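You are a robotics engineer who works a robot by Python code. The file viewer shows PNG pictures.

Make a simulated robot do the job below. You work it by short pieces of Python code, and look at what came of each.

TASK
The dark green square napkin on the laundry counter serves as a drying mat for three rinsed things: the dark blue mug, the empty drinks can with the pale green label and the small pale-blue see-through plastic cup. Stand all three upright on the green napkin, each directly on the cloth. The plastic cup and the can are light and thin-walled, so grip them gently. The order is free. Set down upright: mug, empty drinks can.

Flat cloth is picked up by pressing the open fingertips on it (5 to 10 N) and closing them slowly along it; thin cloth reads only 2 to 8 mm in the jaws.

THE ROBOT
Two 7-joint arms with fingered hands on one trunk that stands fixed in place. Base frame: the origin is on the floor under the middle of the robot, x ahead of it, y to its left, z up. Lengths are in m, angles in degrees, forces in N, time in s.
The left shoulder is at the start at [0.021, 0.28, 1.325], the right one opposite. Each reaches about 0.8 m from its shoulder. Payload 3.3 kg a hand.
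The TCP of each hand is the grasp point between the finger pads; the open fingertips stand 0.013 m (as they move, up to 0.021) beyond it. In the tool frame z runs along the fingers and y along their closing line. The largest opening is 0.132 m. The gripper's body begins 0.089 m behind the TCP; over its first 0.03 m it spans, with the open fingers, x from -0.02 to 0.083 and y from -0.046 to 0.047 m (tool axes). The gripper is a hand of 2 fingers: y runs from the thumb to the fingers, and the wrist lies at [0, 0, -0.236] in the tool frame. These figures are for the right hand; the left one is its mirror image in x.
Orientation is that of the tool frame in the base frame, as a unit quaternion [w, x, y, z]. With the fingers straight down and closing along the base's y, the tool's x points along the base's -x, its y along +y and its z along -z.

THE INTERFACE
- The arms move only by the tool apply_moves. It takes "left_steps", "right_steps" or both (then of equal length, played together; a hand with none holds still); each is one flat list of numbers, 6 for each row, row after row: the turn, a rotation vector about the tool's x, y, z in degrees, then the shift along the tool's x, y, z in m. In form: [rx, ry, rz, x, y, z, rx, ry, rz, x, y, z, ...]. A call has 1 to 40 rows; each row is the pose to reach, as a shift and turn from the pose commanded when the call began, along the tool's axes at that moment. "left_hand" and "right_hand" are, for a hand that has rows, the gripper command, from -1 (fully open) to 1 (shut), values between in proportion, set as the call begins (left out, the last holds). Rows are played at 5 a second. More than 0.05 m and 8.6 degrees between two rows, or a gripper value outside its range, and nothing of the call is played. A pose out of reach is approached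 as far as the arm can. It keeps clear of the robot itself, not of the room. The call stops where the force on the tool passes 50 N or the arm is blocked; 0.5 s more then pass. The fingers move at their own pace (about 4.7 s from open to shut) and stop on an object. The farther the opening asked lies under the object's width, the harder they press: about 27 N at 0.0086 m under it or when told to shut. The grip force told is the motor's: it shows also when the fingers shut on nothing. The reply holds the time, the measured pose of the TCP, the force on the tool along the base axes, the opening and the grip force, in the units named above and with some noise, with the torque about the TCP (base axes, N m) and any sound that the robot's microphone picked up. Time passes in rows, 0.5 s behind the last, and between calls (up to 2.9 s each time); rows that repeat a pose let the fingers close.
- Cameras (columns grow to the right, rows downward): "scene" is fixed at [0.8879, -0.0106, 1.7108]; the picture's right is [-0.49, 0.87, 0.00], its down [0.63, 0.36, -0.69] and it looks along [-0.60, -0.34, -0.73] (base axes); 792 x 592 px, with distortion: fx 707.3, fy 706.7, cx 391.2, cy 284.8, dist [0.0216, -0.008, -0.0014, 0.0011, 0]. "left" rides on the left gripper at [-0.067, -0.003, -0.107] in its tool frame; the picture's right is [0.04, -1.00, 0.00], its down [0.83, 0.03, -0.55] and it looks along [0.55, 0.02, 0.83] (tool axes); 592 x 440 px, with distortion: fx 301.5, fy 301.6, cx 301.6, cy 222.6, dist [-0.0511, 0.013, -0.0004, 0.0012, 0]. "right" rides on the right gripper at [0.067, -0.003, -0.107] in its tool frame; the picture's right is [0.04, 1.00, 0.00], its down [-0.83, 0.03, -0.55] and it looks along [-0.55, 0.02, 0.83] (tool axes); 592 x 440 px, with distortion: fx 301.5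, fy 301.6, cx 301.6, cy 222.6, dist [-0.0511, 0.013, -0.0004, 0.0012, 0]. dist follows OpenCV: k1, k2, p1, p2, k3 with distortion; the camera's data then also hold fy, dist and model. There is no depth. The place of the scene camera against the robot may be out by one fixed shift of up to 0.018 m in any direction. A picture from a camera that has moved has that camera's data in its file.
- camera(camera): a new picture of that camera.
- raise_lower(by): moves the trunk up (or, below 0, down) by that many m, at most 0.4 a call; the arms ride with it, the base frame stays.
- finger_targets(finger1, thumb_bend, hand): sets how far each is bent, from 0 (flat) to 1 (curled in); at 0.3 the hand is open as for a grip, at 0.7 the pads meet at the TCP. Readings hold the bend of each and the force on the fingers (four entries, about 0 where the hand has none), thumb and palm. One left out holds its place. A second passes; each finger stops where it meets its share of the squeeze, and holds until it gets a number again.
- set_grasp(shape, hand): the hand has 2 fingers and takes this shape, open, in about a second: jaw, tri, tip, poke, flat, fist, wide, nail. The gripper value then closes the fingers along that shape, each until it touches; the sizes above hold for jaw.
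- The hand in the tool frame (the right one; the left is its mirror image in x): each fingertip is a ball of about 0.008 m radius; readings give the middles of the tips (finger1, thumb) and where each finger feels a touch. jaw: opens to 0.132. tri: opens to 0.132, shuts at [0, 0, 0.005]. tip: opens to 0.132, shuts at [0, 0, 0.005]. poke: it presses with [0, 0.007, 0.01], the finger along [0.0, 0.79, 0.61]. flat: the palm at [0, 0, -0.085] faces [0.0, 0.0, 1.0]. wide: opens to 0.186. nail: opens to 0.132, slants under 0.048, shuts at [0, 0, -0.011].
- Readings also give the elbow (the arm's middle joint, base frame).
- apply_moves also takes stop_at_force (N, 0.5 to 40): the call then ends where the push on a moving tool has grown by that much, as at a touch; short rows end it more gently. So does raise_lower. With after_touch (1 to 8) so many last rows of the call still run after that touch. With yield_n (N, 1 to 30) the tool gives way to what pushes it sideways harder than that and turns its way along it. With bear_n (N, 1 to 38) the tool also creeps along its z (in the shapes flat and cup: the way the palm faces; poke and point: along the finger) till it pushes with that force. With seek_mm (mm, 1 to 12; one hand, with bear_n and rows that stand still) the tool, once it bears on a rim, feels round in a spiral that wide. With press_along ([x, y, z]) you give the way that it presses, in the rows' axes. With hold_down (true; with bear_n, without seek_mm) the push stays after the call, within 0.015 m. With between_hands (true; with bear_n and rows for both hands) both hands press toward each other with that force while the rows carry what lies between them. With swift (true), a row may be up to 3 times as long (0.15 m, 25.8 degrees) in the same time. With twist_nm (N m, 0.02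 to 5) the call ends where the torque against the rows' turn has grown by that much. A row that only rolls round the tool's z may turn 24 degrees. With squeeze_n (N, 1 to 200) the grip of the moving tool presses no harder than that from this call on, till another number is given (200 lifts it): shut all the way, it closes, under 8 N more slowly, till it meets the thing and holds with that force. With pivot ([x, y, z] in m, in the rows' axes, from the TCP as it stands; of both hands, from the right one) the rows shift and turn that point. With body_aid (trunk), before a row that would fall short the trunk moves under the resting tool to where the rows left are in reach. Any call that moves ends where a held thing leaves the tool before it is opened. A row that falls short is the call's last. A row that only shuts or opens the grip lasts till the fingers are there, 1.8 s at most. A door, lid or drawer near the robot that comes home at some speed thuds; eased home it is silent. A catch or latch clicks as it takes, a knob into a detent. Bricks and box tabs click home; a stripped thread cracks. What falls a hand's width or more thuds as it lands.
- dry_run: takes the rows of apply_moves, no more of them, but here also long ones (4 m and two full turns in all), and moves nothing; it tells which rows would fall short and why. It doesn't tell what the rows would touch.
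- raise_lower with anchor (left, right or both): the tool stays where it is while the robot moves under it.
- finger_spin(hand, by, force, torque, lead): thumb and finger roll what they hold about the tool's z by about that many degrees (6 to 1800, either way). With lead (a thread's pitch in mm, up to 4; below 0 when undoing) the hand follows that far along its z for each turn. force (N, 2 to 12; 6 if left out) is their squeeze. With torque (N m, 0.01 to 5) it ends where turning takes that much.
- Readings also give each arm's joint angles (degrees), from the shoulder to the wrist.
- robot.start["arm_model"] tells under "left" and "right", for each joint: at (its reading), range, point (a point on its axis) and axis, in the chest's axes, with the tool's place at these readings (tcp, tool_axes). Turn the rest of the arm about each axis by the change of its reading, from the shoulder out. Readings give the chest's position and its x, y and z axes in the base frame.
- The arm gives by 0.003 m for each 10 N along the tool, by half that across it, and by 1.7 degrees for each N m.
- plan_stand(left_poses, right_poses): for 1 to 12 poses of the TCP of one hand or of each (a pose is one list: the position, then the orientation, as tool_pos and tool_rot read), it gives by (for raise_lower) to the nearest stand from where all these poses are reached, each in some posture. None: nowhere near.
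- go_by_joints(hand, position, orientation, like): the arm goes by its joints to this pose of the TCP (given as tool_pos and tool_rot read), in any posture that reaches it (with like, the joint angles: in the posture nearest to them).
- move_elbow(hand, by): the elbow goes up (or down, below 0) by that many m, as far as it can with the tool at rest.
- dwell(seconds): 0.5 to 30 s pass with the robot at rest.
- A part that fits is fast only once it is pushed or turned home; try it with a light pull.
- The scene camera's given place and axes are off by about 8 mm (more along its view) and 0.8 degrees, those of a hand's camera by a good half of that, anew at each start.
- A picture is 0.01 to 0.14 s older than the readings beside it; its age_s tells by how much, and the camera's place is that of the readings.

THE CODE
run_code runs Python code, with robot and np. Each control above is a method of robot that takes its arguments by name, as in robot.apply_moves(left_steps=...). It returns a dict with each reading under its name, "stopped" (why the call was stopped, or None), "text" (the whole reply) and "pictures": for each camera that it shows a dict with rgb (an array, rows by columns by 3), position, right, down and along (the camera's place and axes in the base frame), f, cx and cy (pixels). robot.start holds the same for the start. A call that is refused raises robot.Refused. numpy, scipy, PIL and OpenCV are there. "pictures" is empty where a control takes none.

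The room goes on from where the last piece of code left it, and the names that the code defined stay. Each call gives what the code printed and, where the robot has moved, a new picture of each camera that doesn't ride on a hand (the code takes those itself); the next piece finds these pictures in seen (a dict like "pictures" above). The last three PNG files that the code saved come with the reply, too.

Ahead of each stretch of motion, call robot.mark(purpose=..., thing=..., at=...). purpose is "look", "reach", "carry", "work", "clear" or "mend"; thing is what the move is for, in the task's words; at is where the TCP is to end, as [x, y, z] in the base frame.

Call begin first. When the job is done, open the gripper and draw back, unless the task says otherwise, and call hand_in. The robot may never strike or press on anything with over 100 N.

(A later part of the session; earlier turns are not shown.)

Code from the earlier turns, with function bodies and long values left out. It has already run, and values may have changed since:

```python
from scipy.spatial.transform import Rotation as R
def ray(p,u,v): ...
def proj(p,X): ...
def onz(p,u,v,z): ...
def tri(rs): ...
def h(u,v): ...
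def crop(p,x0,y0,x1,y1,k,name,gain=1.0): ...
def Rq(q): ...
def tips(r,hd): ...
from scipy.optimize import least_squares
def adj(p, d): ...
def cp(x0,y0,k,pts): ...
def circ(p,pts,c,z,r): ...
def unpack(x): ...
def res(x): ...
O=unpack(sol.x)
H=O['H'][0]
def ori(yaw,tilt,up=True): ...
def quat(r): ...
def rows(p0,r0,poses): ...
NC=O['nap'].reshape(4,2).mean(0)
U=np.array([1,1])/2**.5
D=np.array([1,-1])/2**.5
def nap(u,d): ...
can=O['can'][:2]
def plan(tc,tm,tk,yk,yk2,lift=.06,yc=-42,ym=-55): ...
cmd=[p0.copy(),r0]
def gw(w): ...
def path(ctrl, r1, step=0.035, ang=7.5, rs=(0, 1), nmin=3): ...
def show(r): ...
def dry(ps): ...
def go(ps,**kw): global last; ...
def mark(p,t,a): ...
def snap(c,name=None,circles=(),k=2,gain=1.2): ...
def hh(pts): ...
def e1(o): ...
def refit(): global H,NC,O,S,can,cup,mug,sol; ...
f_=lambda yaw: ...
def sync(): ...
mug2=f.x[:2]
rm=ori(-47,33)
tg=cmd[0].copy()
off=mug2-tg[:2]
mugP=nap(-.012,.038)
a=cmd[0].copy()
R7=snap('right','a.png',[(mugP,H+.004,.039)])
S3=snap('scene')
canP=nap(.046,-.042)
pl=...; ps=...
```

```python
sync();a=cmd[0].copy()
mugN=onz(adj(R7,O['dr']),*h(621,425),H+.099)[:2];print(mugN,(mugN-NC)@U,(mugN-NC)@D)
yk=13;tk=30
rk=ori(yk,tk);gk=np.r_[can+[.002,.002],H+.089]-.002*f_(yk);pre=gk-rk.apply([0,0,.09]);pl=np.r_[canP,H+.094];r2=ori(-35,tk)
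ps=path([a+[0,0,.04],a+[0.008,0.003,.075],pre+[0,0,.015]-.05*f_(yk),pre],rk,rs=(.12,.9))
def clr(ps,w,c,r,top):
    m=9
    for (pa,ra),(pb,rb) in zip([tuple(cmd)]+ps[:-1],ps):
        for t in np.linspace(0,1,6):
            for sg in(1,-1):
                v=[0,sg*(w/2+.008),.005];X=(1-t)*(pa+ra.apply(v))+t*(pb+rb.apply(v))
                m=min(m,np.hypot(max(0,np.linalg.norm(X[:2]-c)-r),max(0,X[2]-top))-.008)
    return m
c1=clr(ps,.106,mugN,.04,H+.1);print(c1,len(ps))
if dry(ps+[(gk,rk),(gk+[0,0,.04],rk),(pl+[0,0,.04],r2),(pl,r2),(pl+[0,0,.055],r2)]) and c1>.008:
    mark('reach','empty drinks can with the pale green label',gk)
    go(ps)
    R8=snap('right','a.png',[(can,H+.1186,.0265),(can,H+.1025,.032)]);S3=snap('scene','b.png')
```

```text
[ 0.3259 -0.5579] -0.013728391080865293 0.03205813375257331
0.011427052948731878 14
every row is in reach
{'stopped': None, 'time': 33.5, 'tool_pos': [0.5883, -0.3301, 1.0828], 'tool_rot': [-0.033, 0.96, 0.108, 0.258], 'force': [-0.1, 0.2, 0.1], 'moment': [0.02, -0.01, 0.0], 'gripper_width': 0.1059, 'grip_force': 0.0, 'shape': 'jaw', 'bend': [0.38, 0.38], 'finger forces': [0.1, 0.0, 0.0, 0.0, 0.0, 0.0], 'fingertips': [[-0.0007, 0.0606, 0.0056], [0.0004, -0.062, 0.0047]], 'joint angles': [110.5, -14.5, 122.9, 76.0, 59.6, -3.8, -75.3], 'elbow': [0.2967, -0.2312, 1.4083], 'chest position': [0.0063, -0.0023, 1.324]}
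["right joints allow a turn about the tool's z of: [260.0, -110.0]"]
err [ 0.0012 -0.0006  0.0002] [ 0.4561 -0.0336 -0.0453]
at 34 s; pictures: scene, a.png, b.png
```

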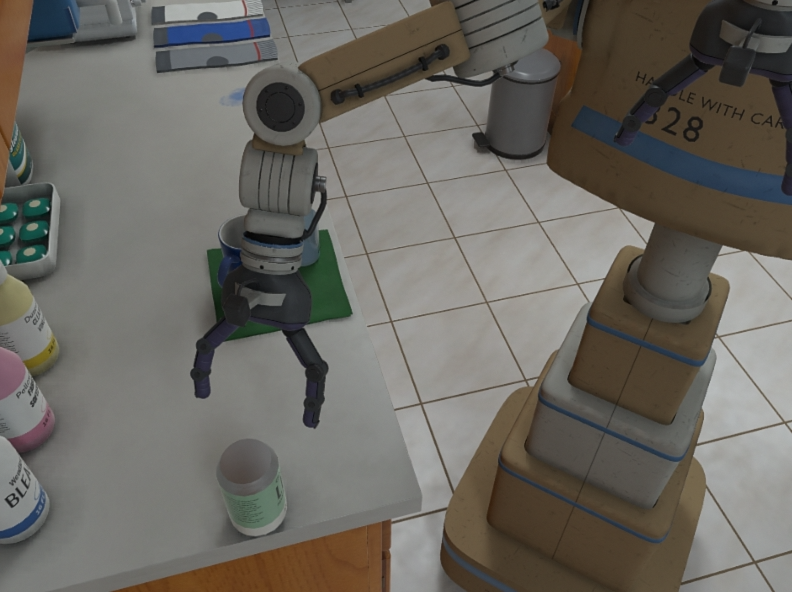

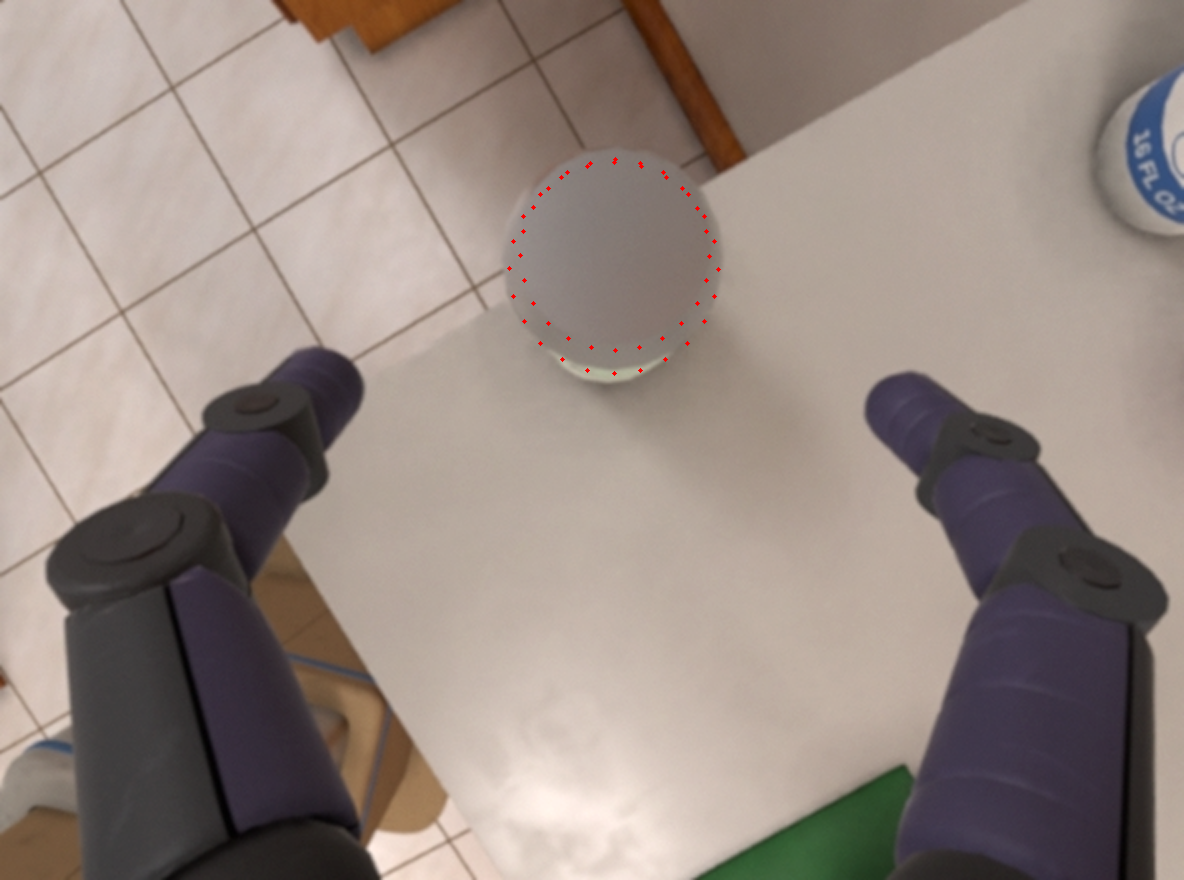

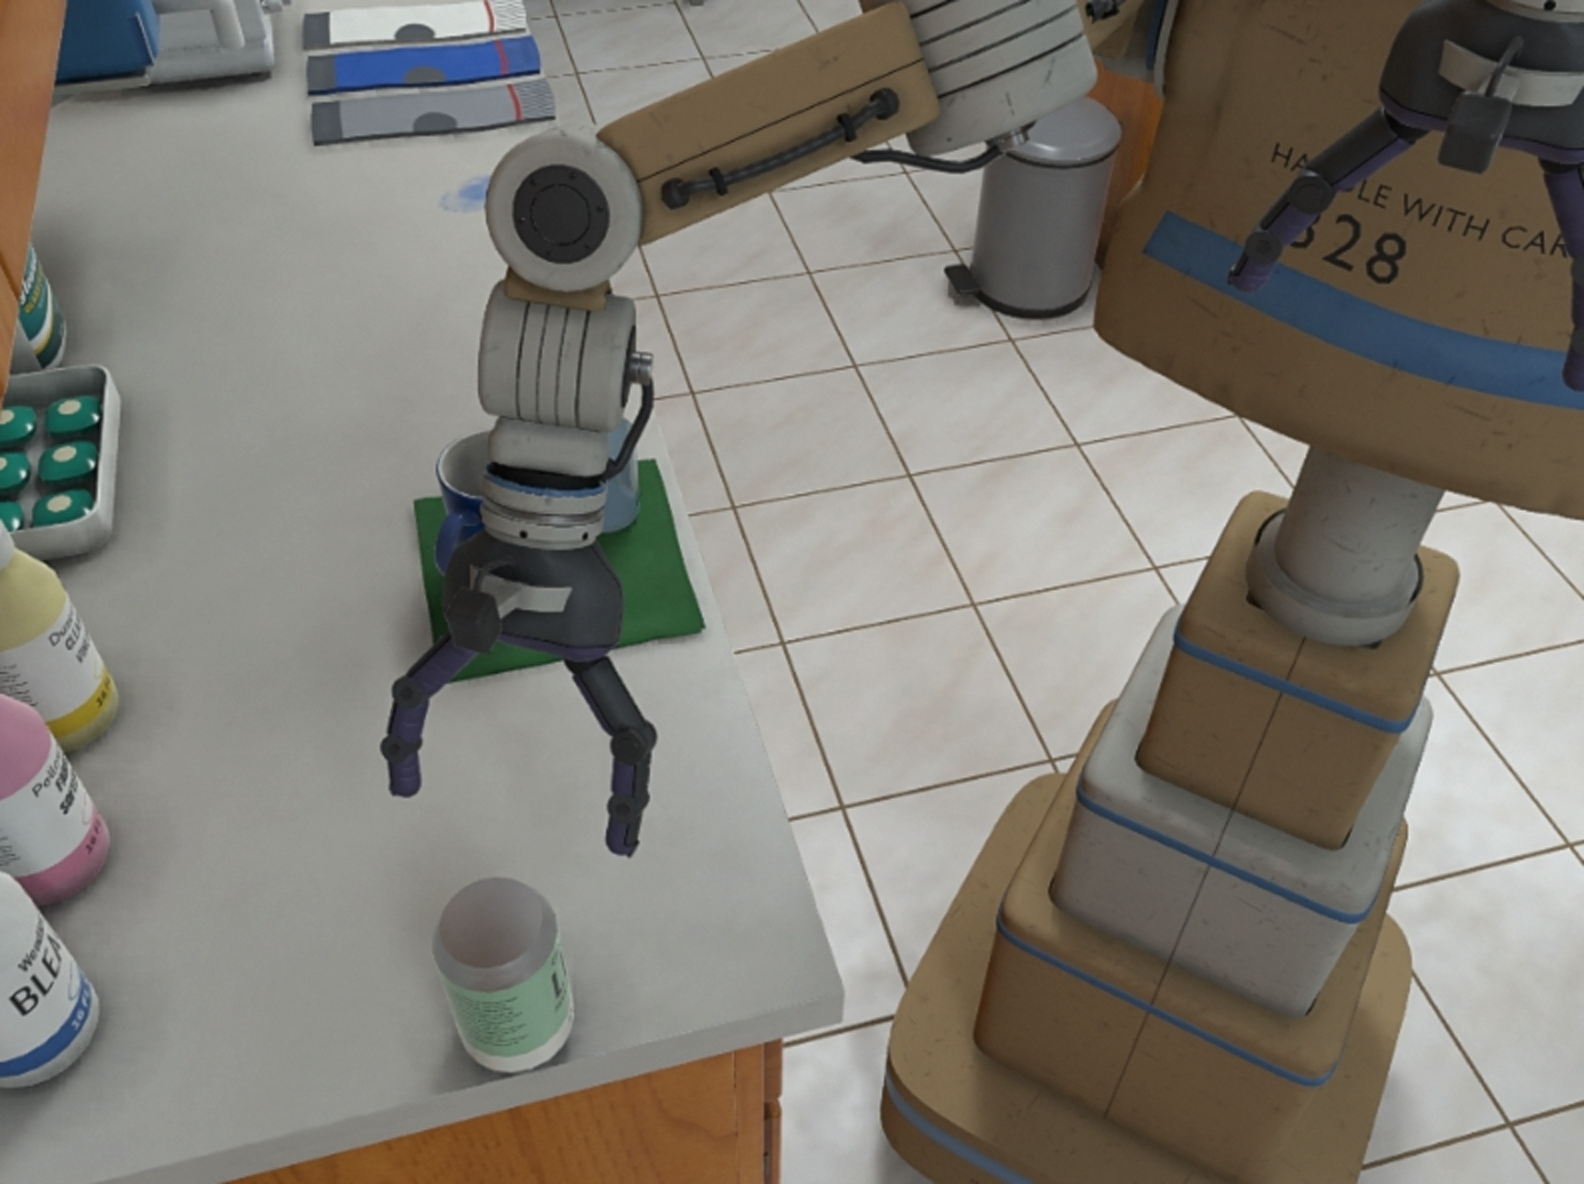

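```python
Q=adj(R8,O['dr'])
f=least_squares(lambda x:circ(Q,hh([(503,260),(523,195),(722,258),(703,190),(612,368),(550,350),(672,351)]),x[:2],H+.1035,x[2]),[*can,.033]);print(f.x,f.fun)
can2=f.x[:2];sync()
gk=np.r_[can2,H+.089]-.0025*f_(yk)
ps=path([gk],rk,step=.02)
if dry(ps):
    mark('reach','empty drinks can with the pale green label',gk)
    go(ps,right_hand=gw(.092),squeeze_n=3)
    if not last['stopped'] and np.linalg.norm(last['right_force'])<2 and np.linalg.norm(np.array(last['right_tool_pos'])-gk)<.004:
        go([(gk,rk)]*7,right_hand=1,squeeze_n=3)
    R9=snap('right','a.png',[(can2,H+.1035,f.x[2])])
```

```text
[ 0.6338 -0.32    0.0336] [ 0.0011 -0.4967 -0.6485  0.8263 -0.2336  0.6565 -0.1082]
every row is in reach
{'stopped': None, 'time': 35.8, 'tool_pos': [0.6318, -0.3216, 1.0047], 'tool_rot': [-0.033, 0.959, 0.108, 0.259], 'force': [-0.2, 0.2, -0.9], 'moment': [-0.04, 0.01, -0.02], 'gripper_width': 0.0925, 'grip_force': 0.1, 'shape': 'jaw', 'bend': [0.42, 0.42], 'finger forces': [0.0, 0.1, 0.0, 0.0, 0.0, 0.0], 'fingertips': [[0.0, 0.0536, 0.0051], [-0.0008, -0.055, 0.0051]], 'joint angles': [95.8, -8.6, 124.0, 52.5, 51.4, -2.9, -63.0], 'elbow': [0.3114, -0.2602, 1.3369], 'chest position': [0.0059, -0.0022, 1.3248]}
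["right joints allow a turn about the tool's z of: [250.0, -360.0]"]
err [ 0.0005 -0.001   0.    ] [ 0.4723 -0.1731 -0.0362]
{'stopped': None, 'time': 39.6, 'tool_pos': [0.6318, -0.3215, 1.0048], 'tool_rot': [-0.032, 0.959, 0.108, 0.259], 'force': [-0.2, 0.1, -0.5], 'mean force': [0.03, 0.06, 0.09], 'moment': [0.03, -0.02, 0.0], 'gripper_width': 0.0574, 'grip_force': 2.6, 'shape': 'jaw', 'bend': [0.58, 0.46], 'finger forces': [3.9, 0.0, 0.1, 0.0, 4.0, 0.0], 'fingertips': [[-0.0002, 0.028, 0.0051], [0.0004, -0.0498, 0.0056]], 'touch': [[-0.0014, 0.0217, 0.0051], [-0.0008, -0.0429, 0.0028]], 'joint angles': [95.8, -8.6, 124.0, 52.5, 51.4, -2.9, -63.0], 'elbow': [0.3137, -0.2599, 1.3377], 'chest position': [0.0059, -0.0021, 1.3248]}
["right joints allow a turn about the tool's z of: [250.0, -360.0]"]
err [ 0.0005 -0.0009  0.0001] [ 0.3623 -0.1857 -0.0657]
at 40 s; pictures: scene, a.png
```

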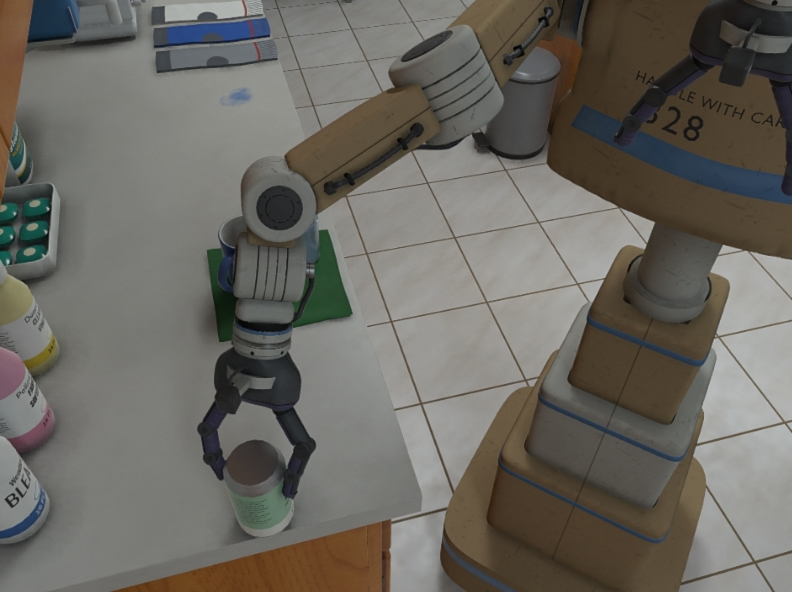

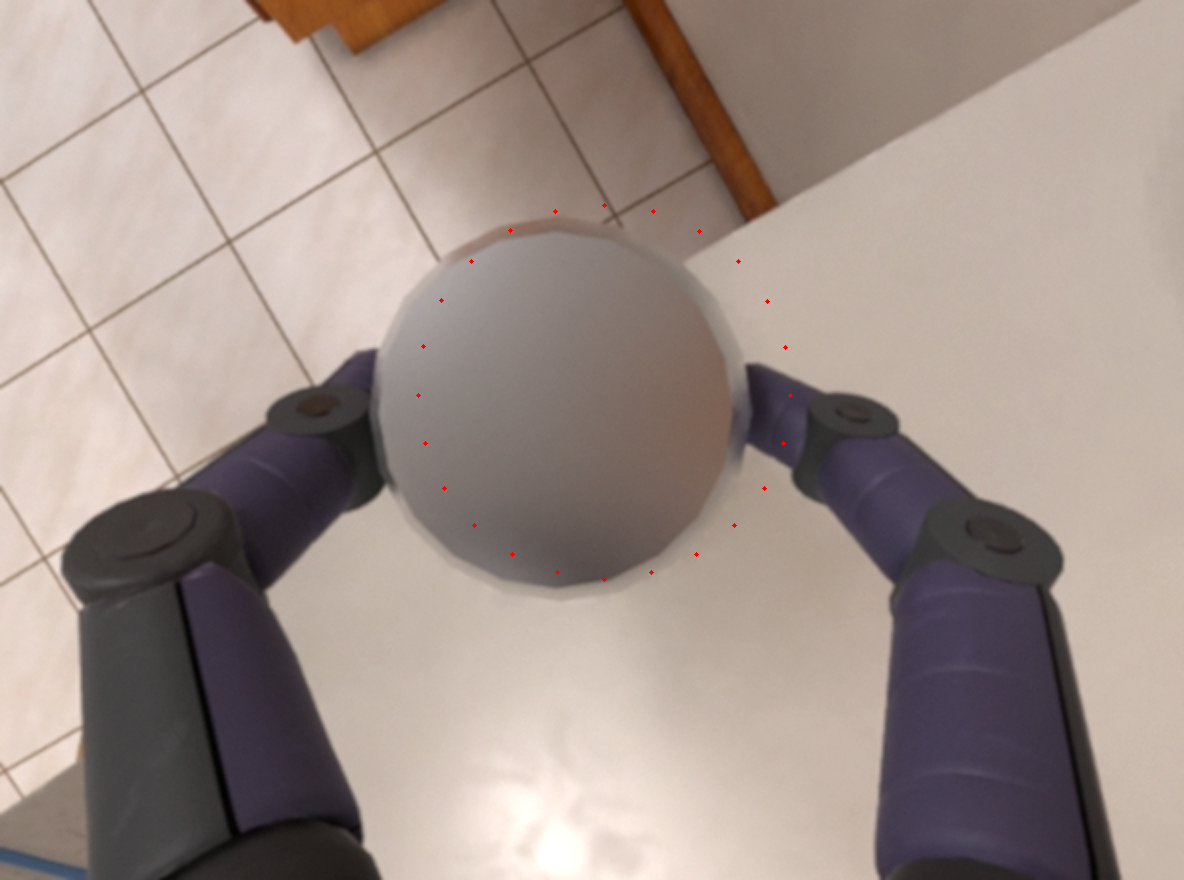

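```python
sync();tg=cmd[0].copy()
cc=onz(adj(R9,O['dr']),*h(558,408),H+.1035)[:2];off=cc-tg[:2];print(cc,off)
y2=-38;r2=ori(y2,tk)
off2=R.from_euler('z',y2-yk,degrees=True).apply(np.r_[off,0])[:2]
canP=nap(.044,-.042)
pl=np.r_[canP-off2,tg[2]+.005]
ps=path([tg+[0,0,.055],pl+[0,0,.05],pl+[0,0,.014]],r2,step=.028,rs=(.2,.92))
if dry(ps+[(pl,r2),(pl+[0,0,.055],r2)]):
    mark('carry','empty drinks can with the pale green label',pl)
    go(ps)
    R10=snap('right','a.png',[(canP,H+.004,.033),(canP,H+.1035+.019,.0336)]);S3=snap('scene');crop(S3,170,170,380,360,5,'b.png',1.4)
```

```text
[ 0.6293 -0.3126] [-0.0025  0.0089]
every row is in reach
{'stopped': None, 'time': 44.6, 'tool_pos': [0.3066, -0.4712, 1.0224], 'tool_rot': [0.084, 0.913, -0.317, 0.242], 'force': [-0.1, 0.1, 0.3], 'moment': [0.0, -0.01, 0.0], 'gripper_width': 0.0575, 'grip_force': 2.8, 'shape': 'jaw', 'bend': [0.58, 0.47], 'finger forces': [4.0, 0.1, 0.0, 0.0, 4.1, 0.0], 'fingertips': [[-0.0002, 0.028, 0.0051], [0.0004, -0.0498, 0.0056]], 'touch': [[-0.0009, 0.0215, 0.0051], [-0.0018, -0.0427, 0.0021]], 'joint angles': [115.0, -7.6, 127.0, 141.0, 46.2, -37.1, -82.7], 'elbow': [0.2933, -0.264, 1.4311], 'chest position': [0.005, -0.0019, 1.3225]}
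["right joints allow a turn about the tool's z of: [250.0, -90.0]"]
err [-0.0024  0.001  -0.0014] [ 0.1934  0.2422 -0.294 ]
at 45 s; pictures: scene, a.png, b.png
```

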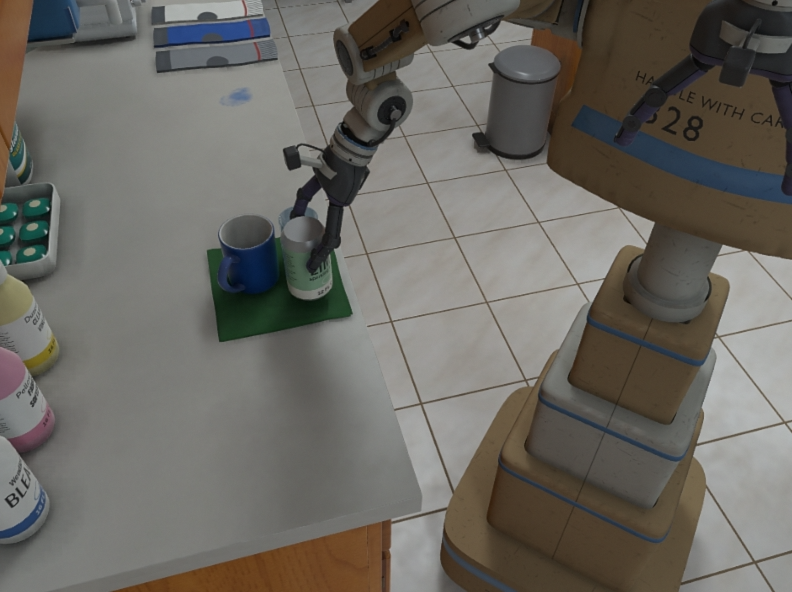

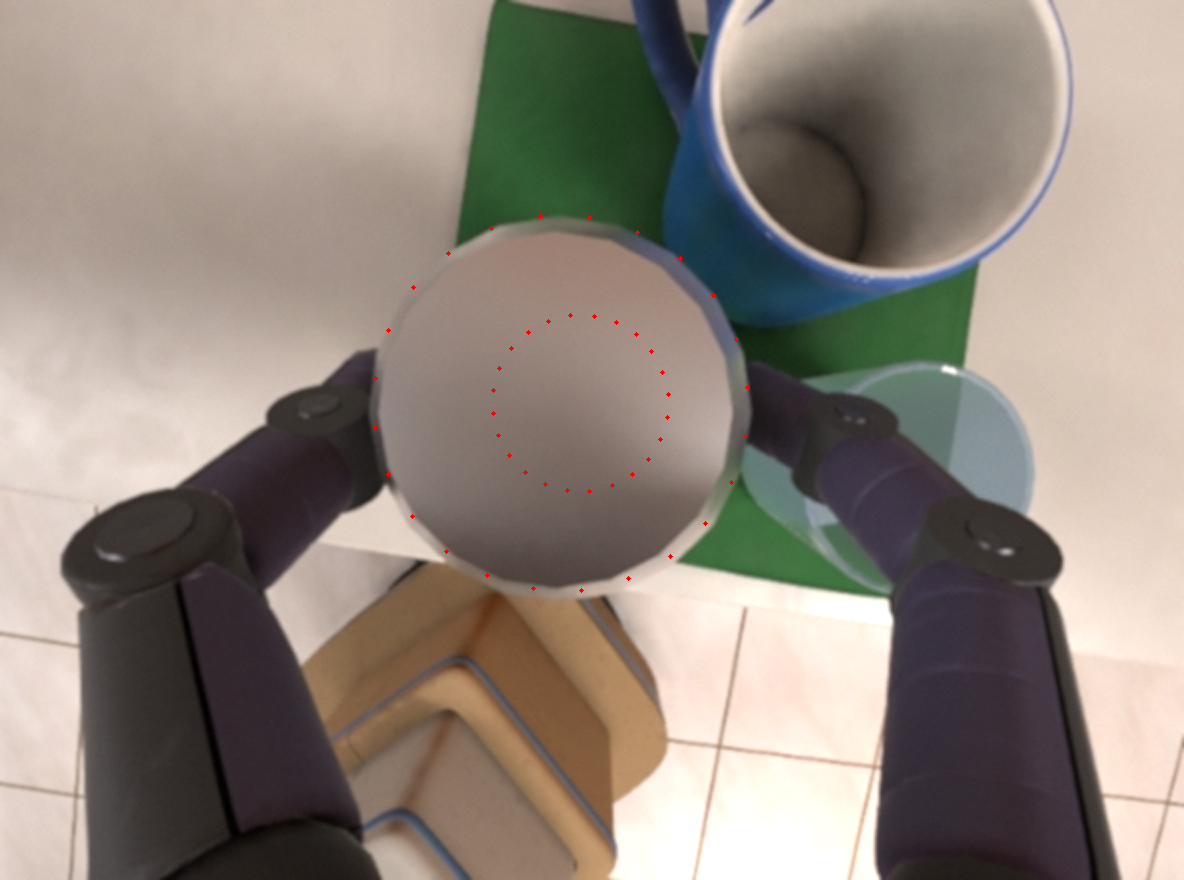

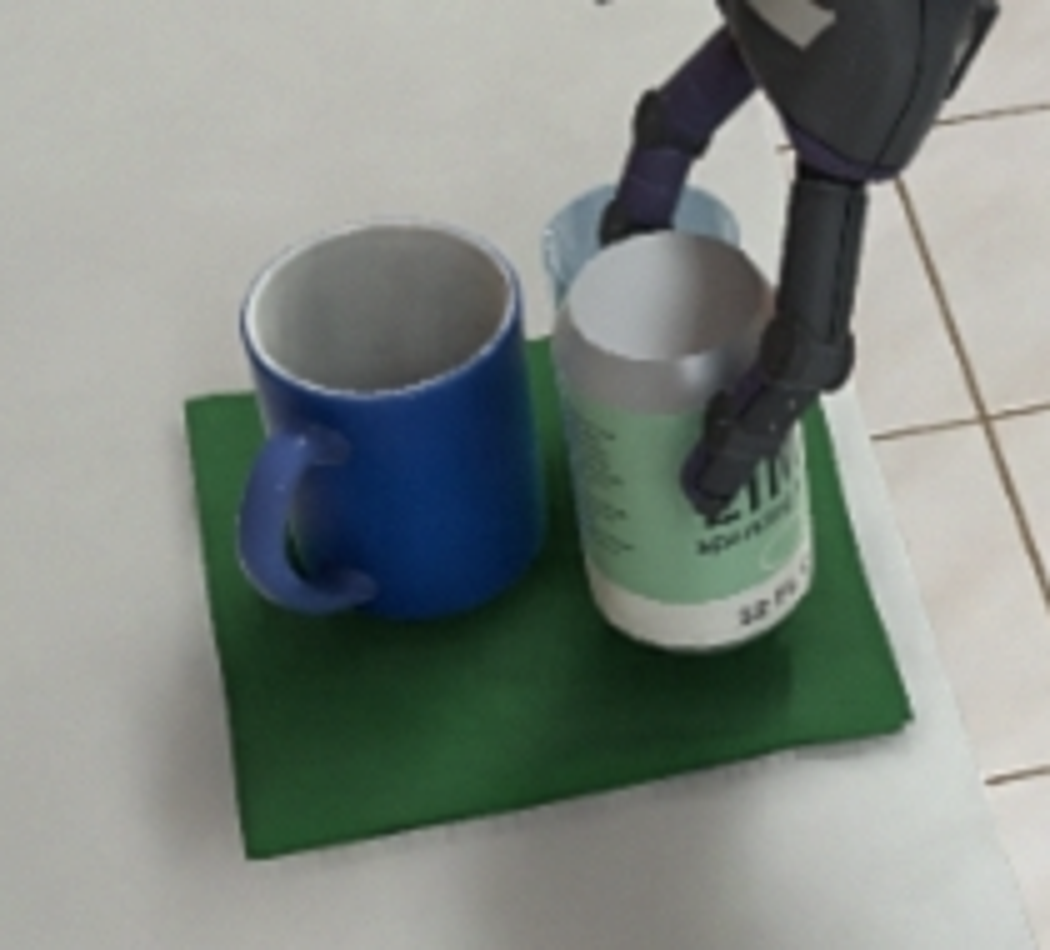

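```python
sync();a=cmd[0].copy()
zs=[1.019,1.016,1.014,1.0125,1.011,1.010,1.009,1.008,1.007,1.006,1.005]
r=go([(np.r_[a[:2]+[.001,.001],z],cmd[1]) for z in zs],stop_at_force=1.5)
R11=snap('right','a.png',[(canP,H+.004,.033)]);S3=snap('scene');crop(S3,170,170,380,360,5,'b.png',1.4)
```

```text
{'stopped': "stopped in row 8 (right hand): the force on the tool changed by as much as was asked; the commanded pose now lies on the row's line, as far along as the tool got", 'time': 46.7, 'tool_pos': [0.3085, -0.4712, 1.0113], 'tool_rot': [0.083, 0.912, -0.318, 0.245], 'force': [-0.2, 0.8, 0.4], 'moment': [0.03, 0.01, 0.02], 'gripper_width': 0.0572, 'grip_force': 3.0, 'shape': 'jaw', 'bend': [0.58, 0.47], 'finger forces': [4.0, 0.0, 0.0, 0.1, 4.2, 0.0], 'fingertips': [[-0.0002, 0.028, 0.0051], [-0.0002, -0.0501, 0.0042]], 'touch': [[-0.0014, 0.021, 0.0053], [-0.0013, -0.043, 0.0021]], 'joint angles': [112.2, -7.5, 128.2, 139.8, 46.0, -39.7, -81.0], 'elbow': [0.2955, -0.2624, 1.4181], 'chest position': [0.0049, -0.0018, 1.3225]}
["right joints allow a turn about the tool's z of: [250.0, -90.0]", "stopped in row 8 (right hand): the force on the tool changed by as much as was asked; the commanded pose now lies on the row's line, as far along as the tool got"]
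err [0. 0. 0.] [0. 0. 0.]
at 47 s; pictures: scene, a.png, b.png
```

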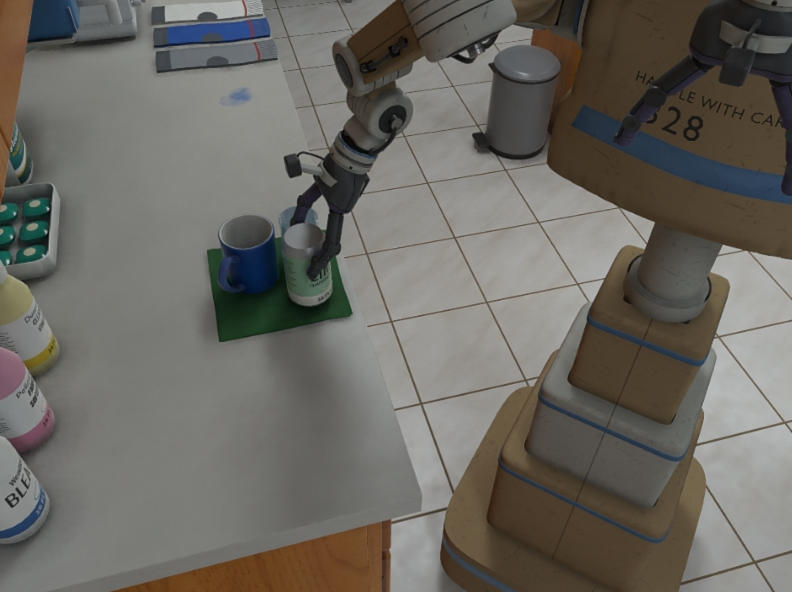

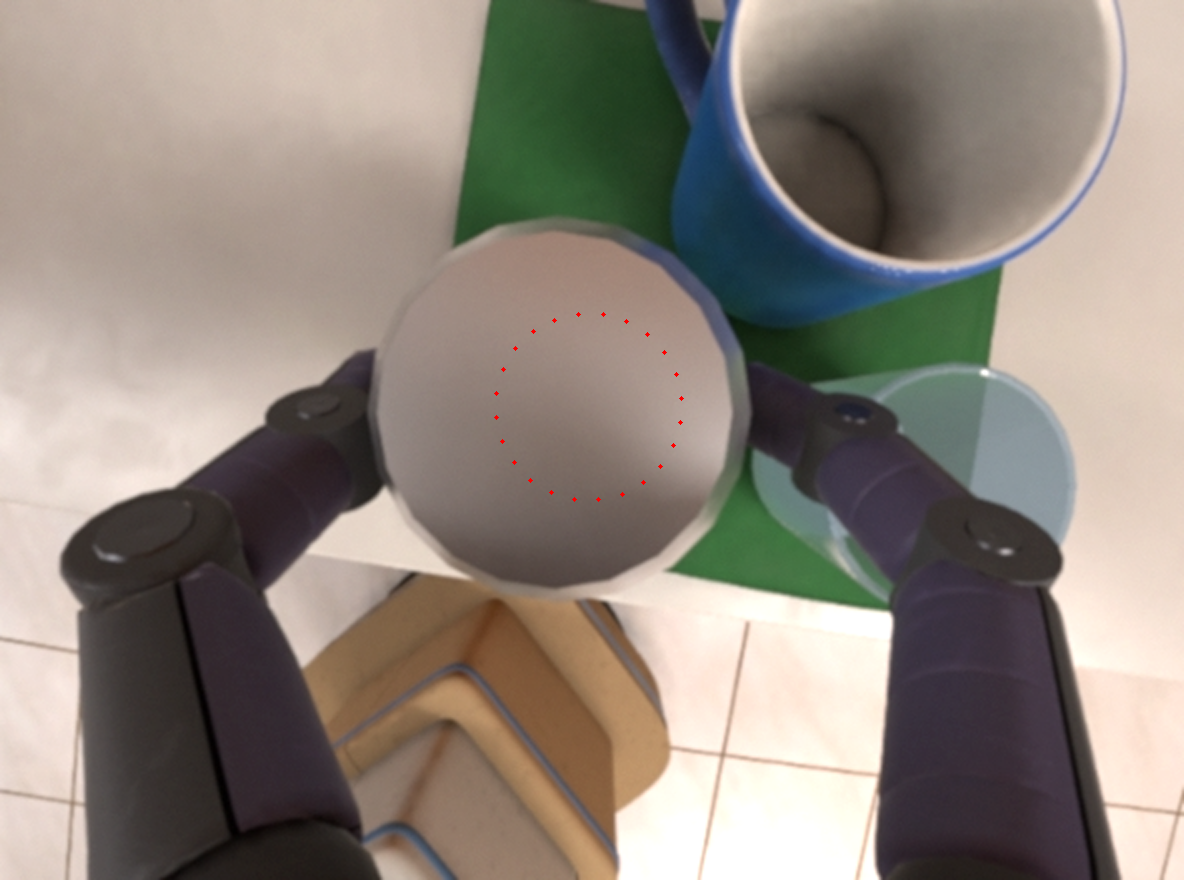

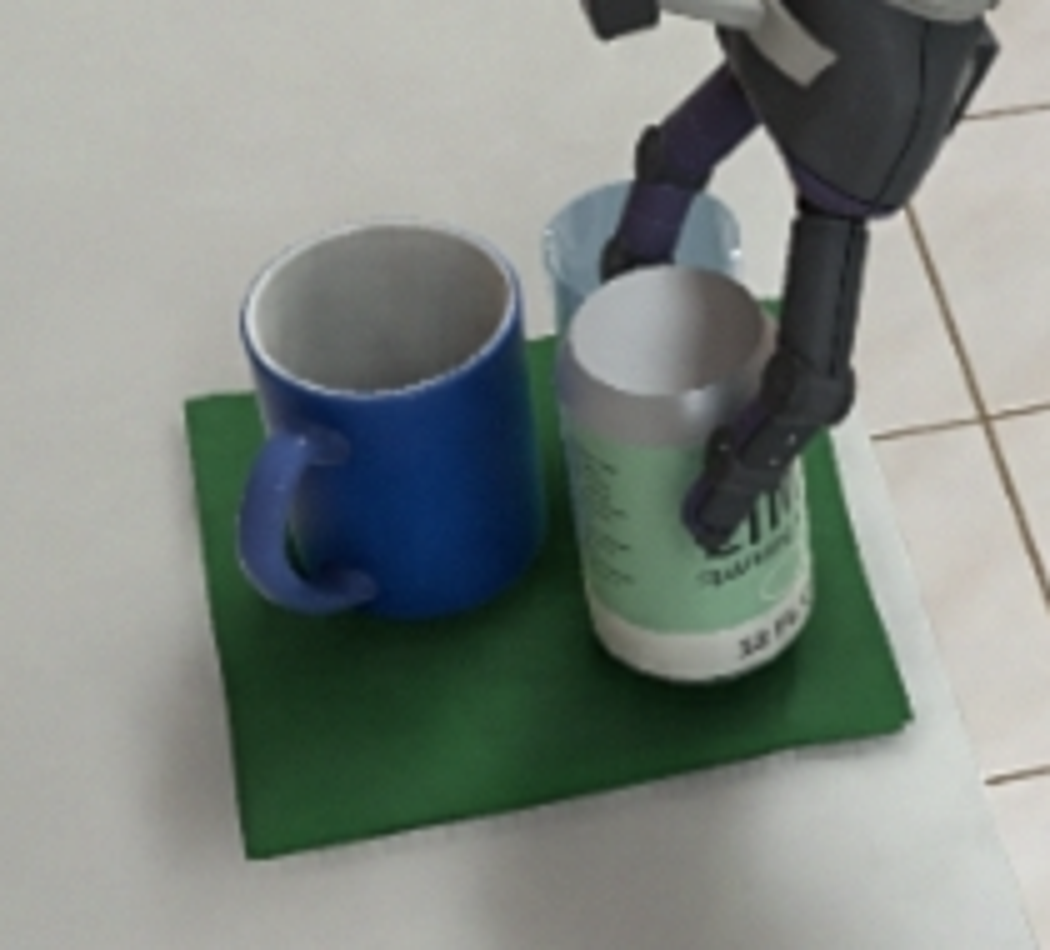

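```python
a=cmd[0].copy()
end=np.array([.36,-.44,1.13])
mark('clear','empty drinks can with the pale green label',end)
last=robot.finger_targets(finger1=.515,thumb_bend=.39,hand='right');show(last)
R12=snap('right','a.png');S3=snap('scene');crop(S3,170,170,380,360,5,'b.png',1.4)
sync();a=cmd[0].copy()
for end,re in [(np.array([.32,-.48,1.14]),ori(-38,12)),(np.array([.34,-.50,1.15]),ori(-38,18))]:
    ps=path([a+[0,0,.07],end],re,step=.02,rs=(.25,1));dry(ps)
```

```text
{'stopped': None, 'time': 47.9, 'tool_pos': [0.3085, -0.4713, 1.011], 'tool_rot': [0.083, 0.913, -0.317, 0.245], 'force': [-0.8, 0.2, -0.6], 'mean force': [0.03, 0.03, 0.01], 'moment': [0.0, 0.0, -0.01], 'gripper_width': 0.0788, 'grip_force': 0.0, 'shape': 'fingers', 'bend': [0.52, 0.43], 'finger forces': [0.0, 0.0, 0.0, 0.0, 0.0, 0.0], 'fingertips': [[0.0006, 0.0373, 0.0055], [0.0004, -0.056, 0.0059]], 'joint angles': [112.1, -7.5, 128.2, 139.7, 46.0, -39.8, -80.9], 'elbow': [0.2963, -0.2634, 1.4162], 'chest position': [0.0049, -0.0019, 1.3225]}
[]
every row is in reach
every row is in reach
at 48 s; pictures: scene, a.png, b.png
```

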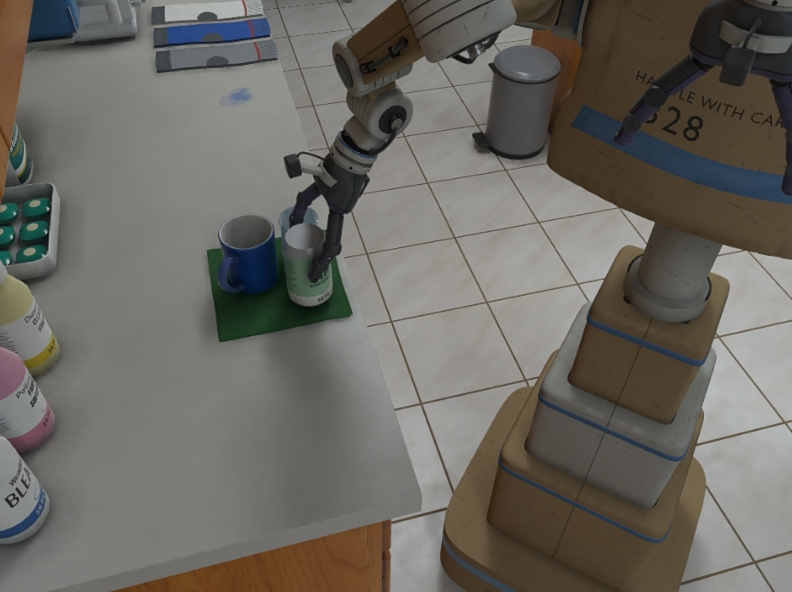

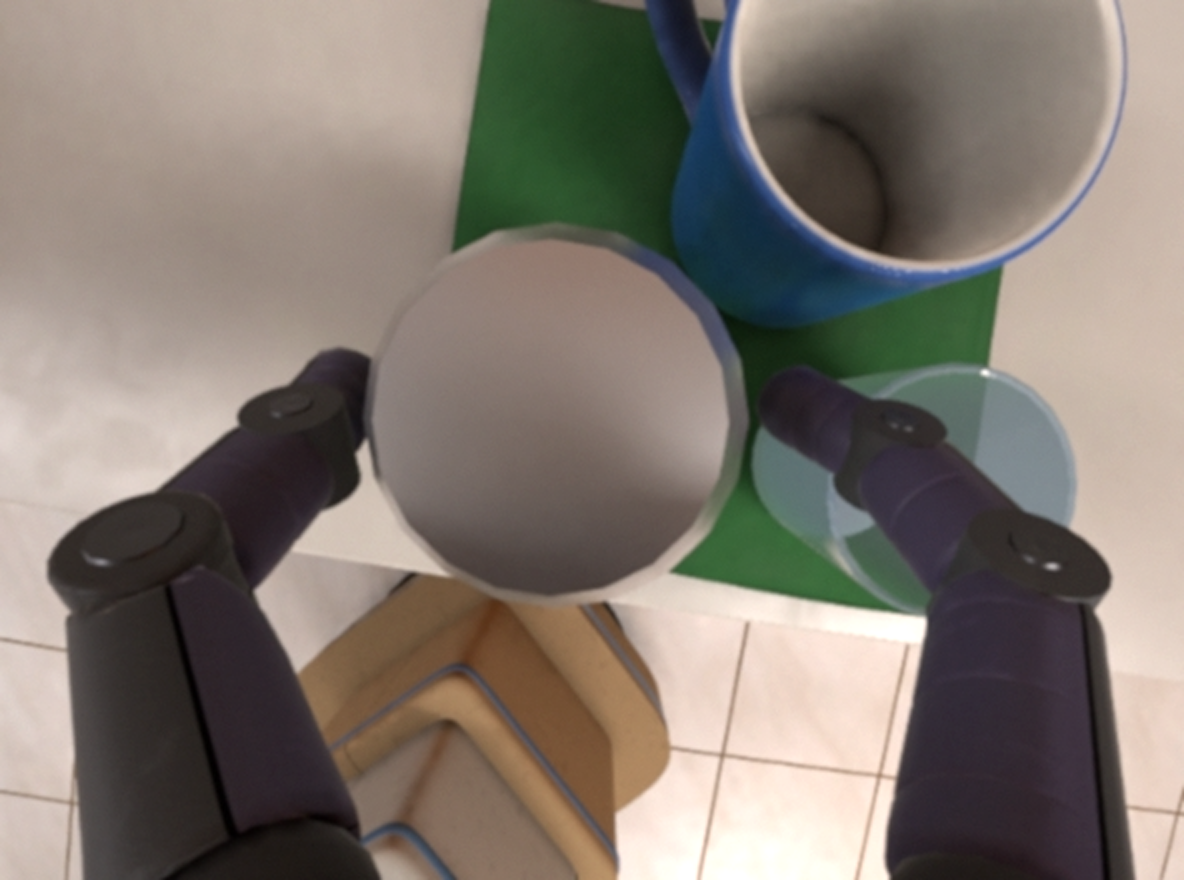

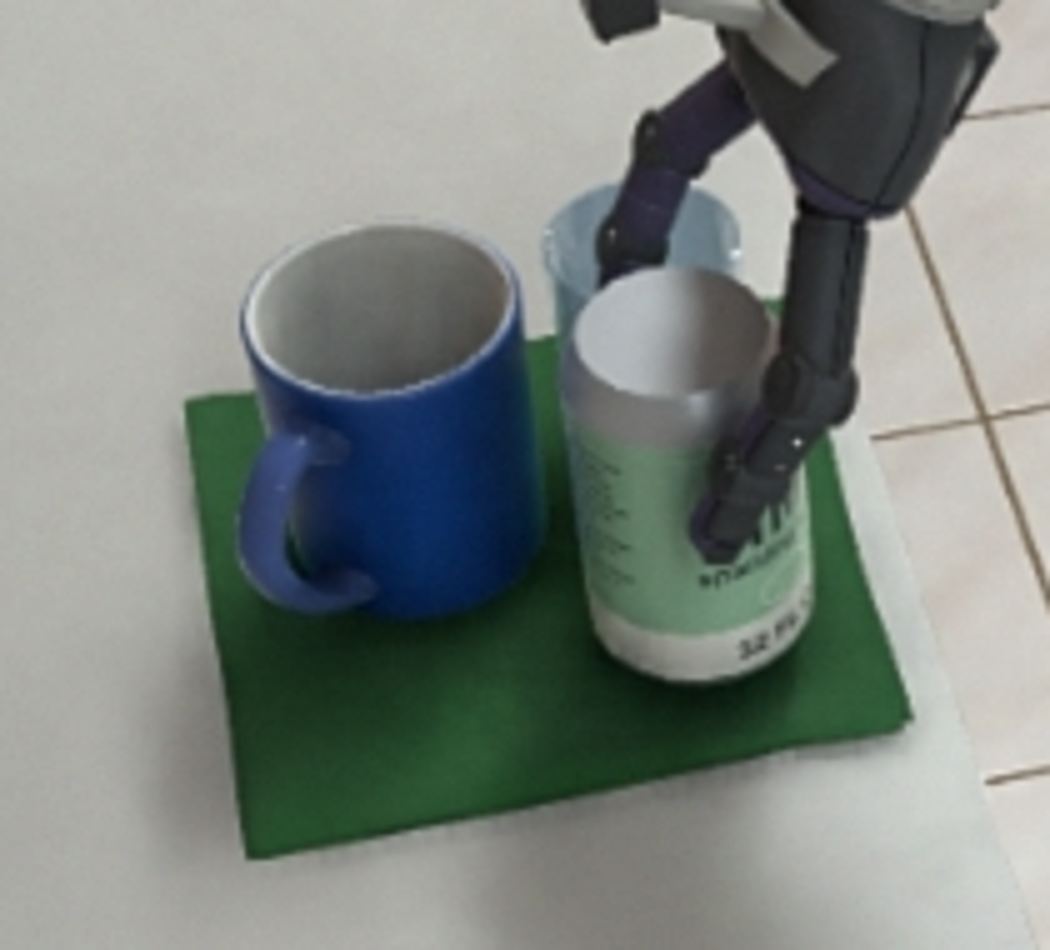

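```python
end=np.array([.315,-.476,1.16]);re=ori(-38,10)
ps=path([a+[0,0,.08],end],re,step=.022,rs=(.25,1))
k=next(i for i,(p,_) in enumerate(ps) if p[2]>a[2]+.055)+1
if dry(ps):
    mark('clear','empty drinks can with the pale green label',end)
    go(ps[:k]);go(ps[k:],right_hand=-1)
    R13=snap('right','a.png');S3=snap('scene');crop(S3,170,170,380,360,5,'b.png',1.4)
```

```text
every row is in reach
{'stopped': None, 'time': 49.2, 'tool_pos': [0.3072, -0.4714, 1.0661], 'tool_rot': [0.074, 0.919, -0.319, 0.219], 'force': [-0.2, 0.8, 0.8], 'moment': [-0.02, 0.01, -0.04], 'gripper_width': 0.0834, 'grip_force': 0.0, 'shape': 'fingers', 'bend': [0.51, 0.42], 'finger forces': [0.1, 0.0, 0.0, 0.1, 0.1, 0.0], 'fingertips': [[0.0001, 0.0389, 0.0064], [0.0003, -0.0595, 0.0041]], 'joint angles': [124.6, -10.3, 121.1, 141.7, 47.5, -22.4, -84.9], 'elbow': [0.2665, -0.2494, 1.4773], 'chest position': [0.0047, -0.0017, 1.3225]}
["right joints allow a turn about the tool's z of: [250.0, -80.0]"]
err [-0.0021  0.0005 -0.0003] [0.0216 0.0135 0.0882]
{'stopped': None, 'time': 50.9, 'tool_pos': [0.3133, -0.4759, 1.1604], 'tool_rot': [0.029, 0.943, -0.323, 0.08], 'force': [-0.6, -0.7, 0.2], 'moment': [0.04, -0.01, -0.01], 'gripper_width': 0.132, 'grip_force': 0.1, 'shape': 'jaw', 'bend': [0.3, 0.3], 'finger forces': [0.0, 0.1, 0.1, 0.0, 0.1, 0.0], 'fingertips': [[-0.0005, 0.0736, 0.0058], [0.0, -0.0741, 0.0048]], 'joint angles': [139.4, -11.4, 112.9, 122.5, 50.1, 24.4, -76.3], 'elbow': [0.2209, -0.2486, 1.5371], 'chest position': [0.0048, -0.0019, 1.3226]}
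["right joints allow a turn about the tool's z of: [250.0, -100.0]"]
err [-0.0017  0.0001  0.0004] [0.013  0.2975 0.1698]
at 51 s; pictures: scene, a.png, b.png
```

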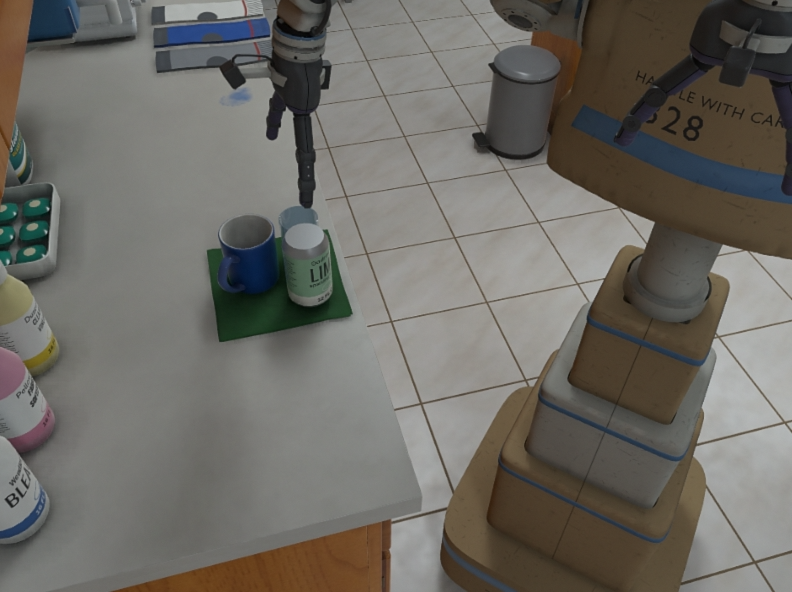

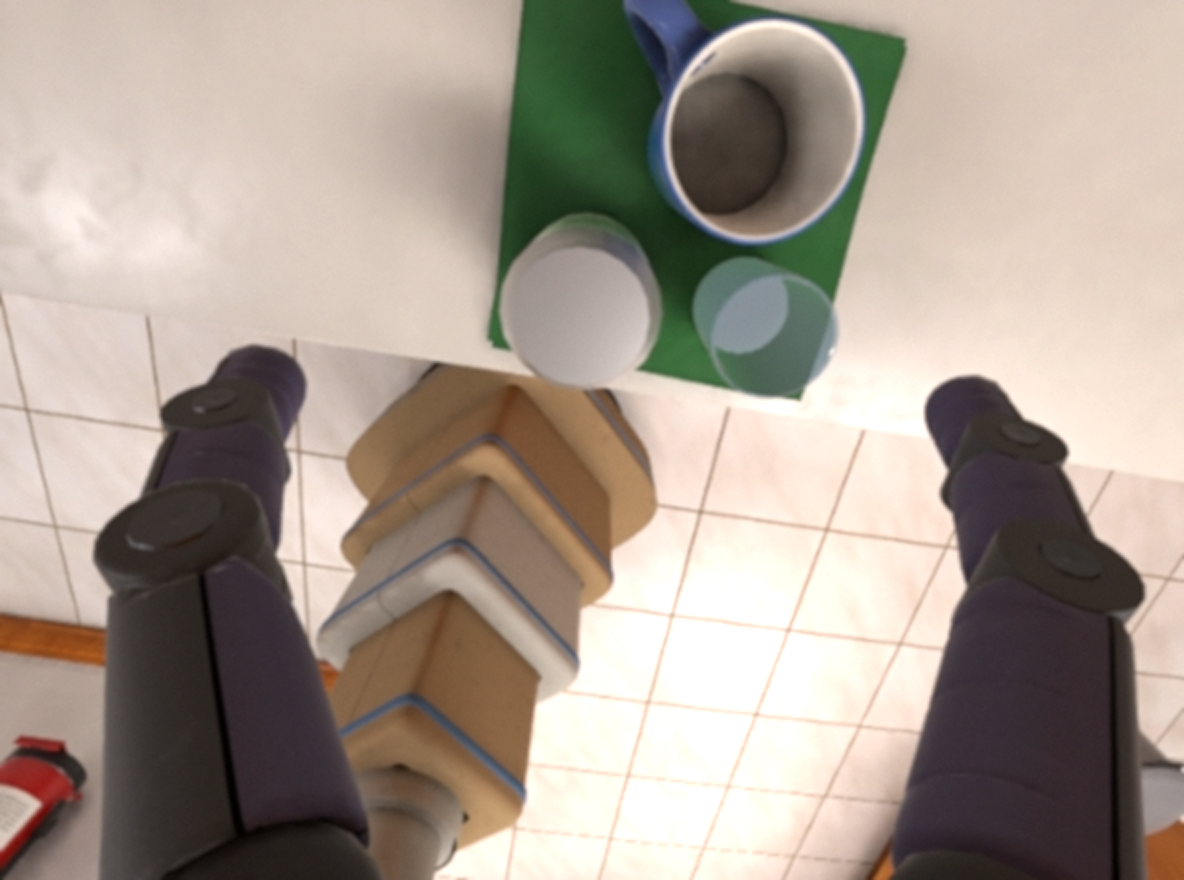

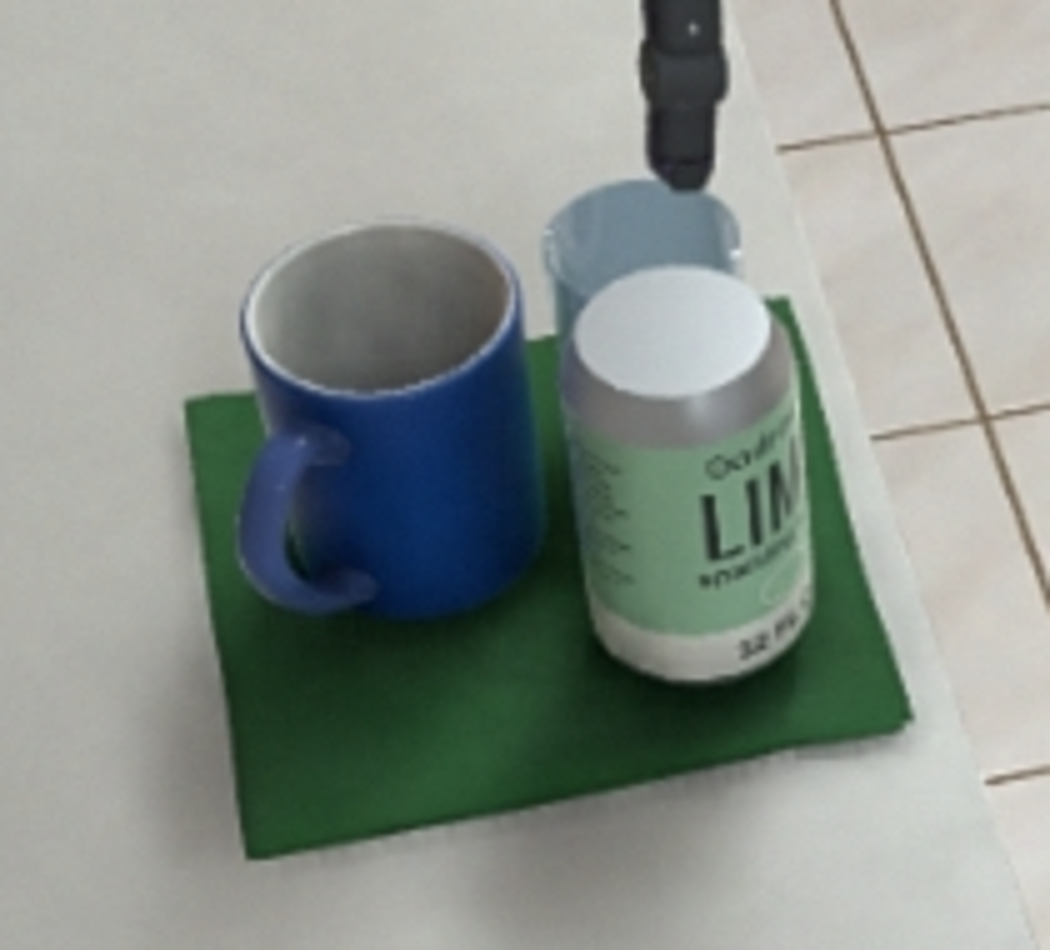

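Request:
hand_in()

```text
Handed in.
```

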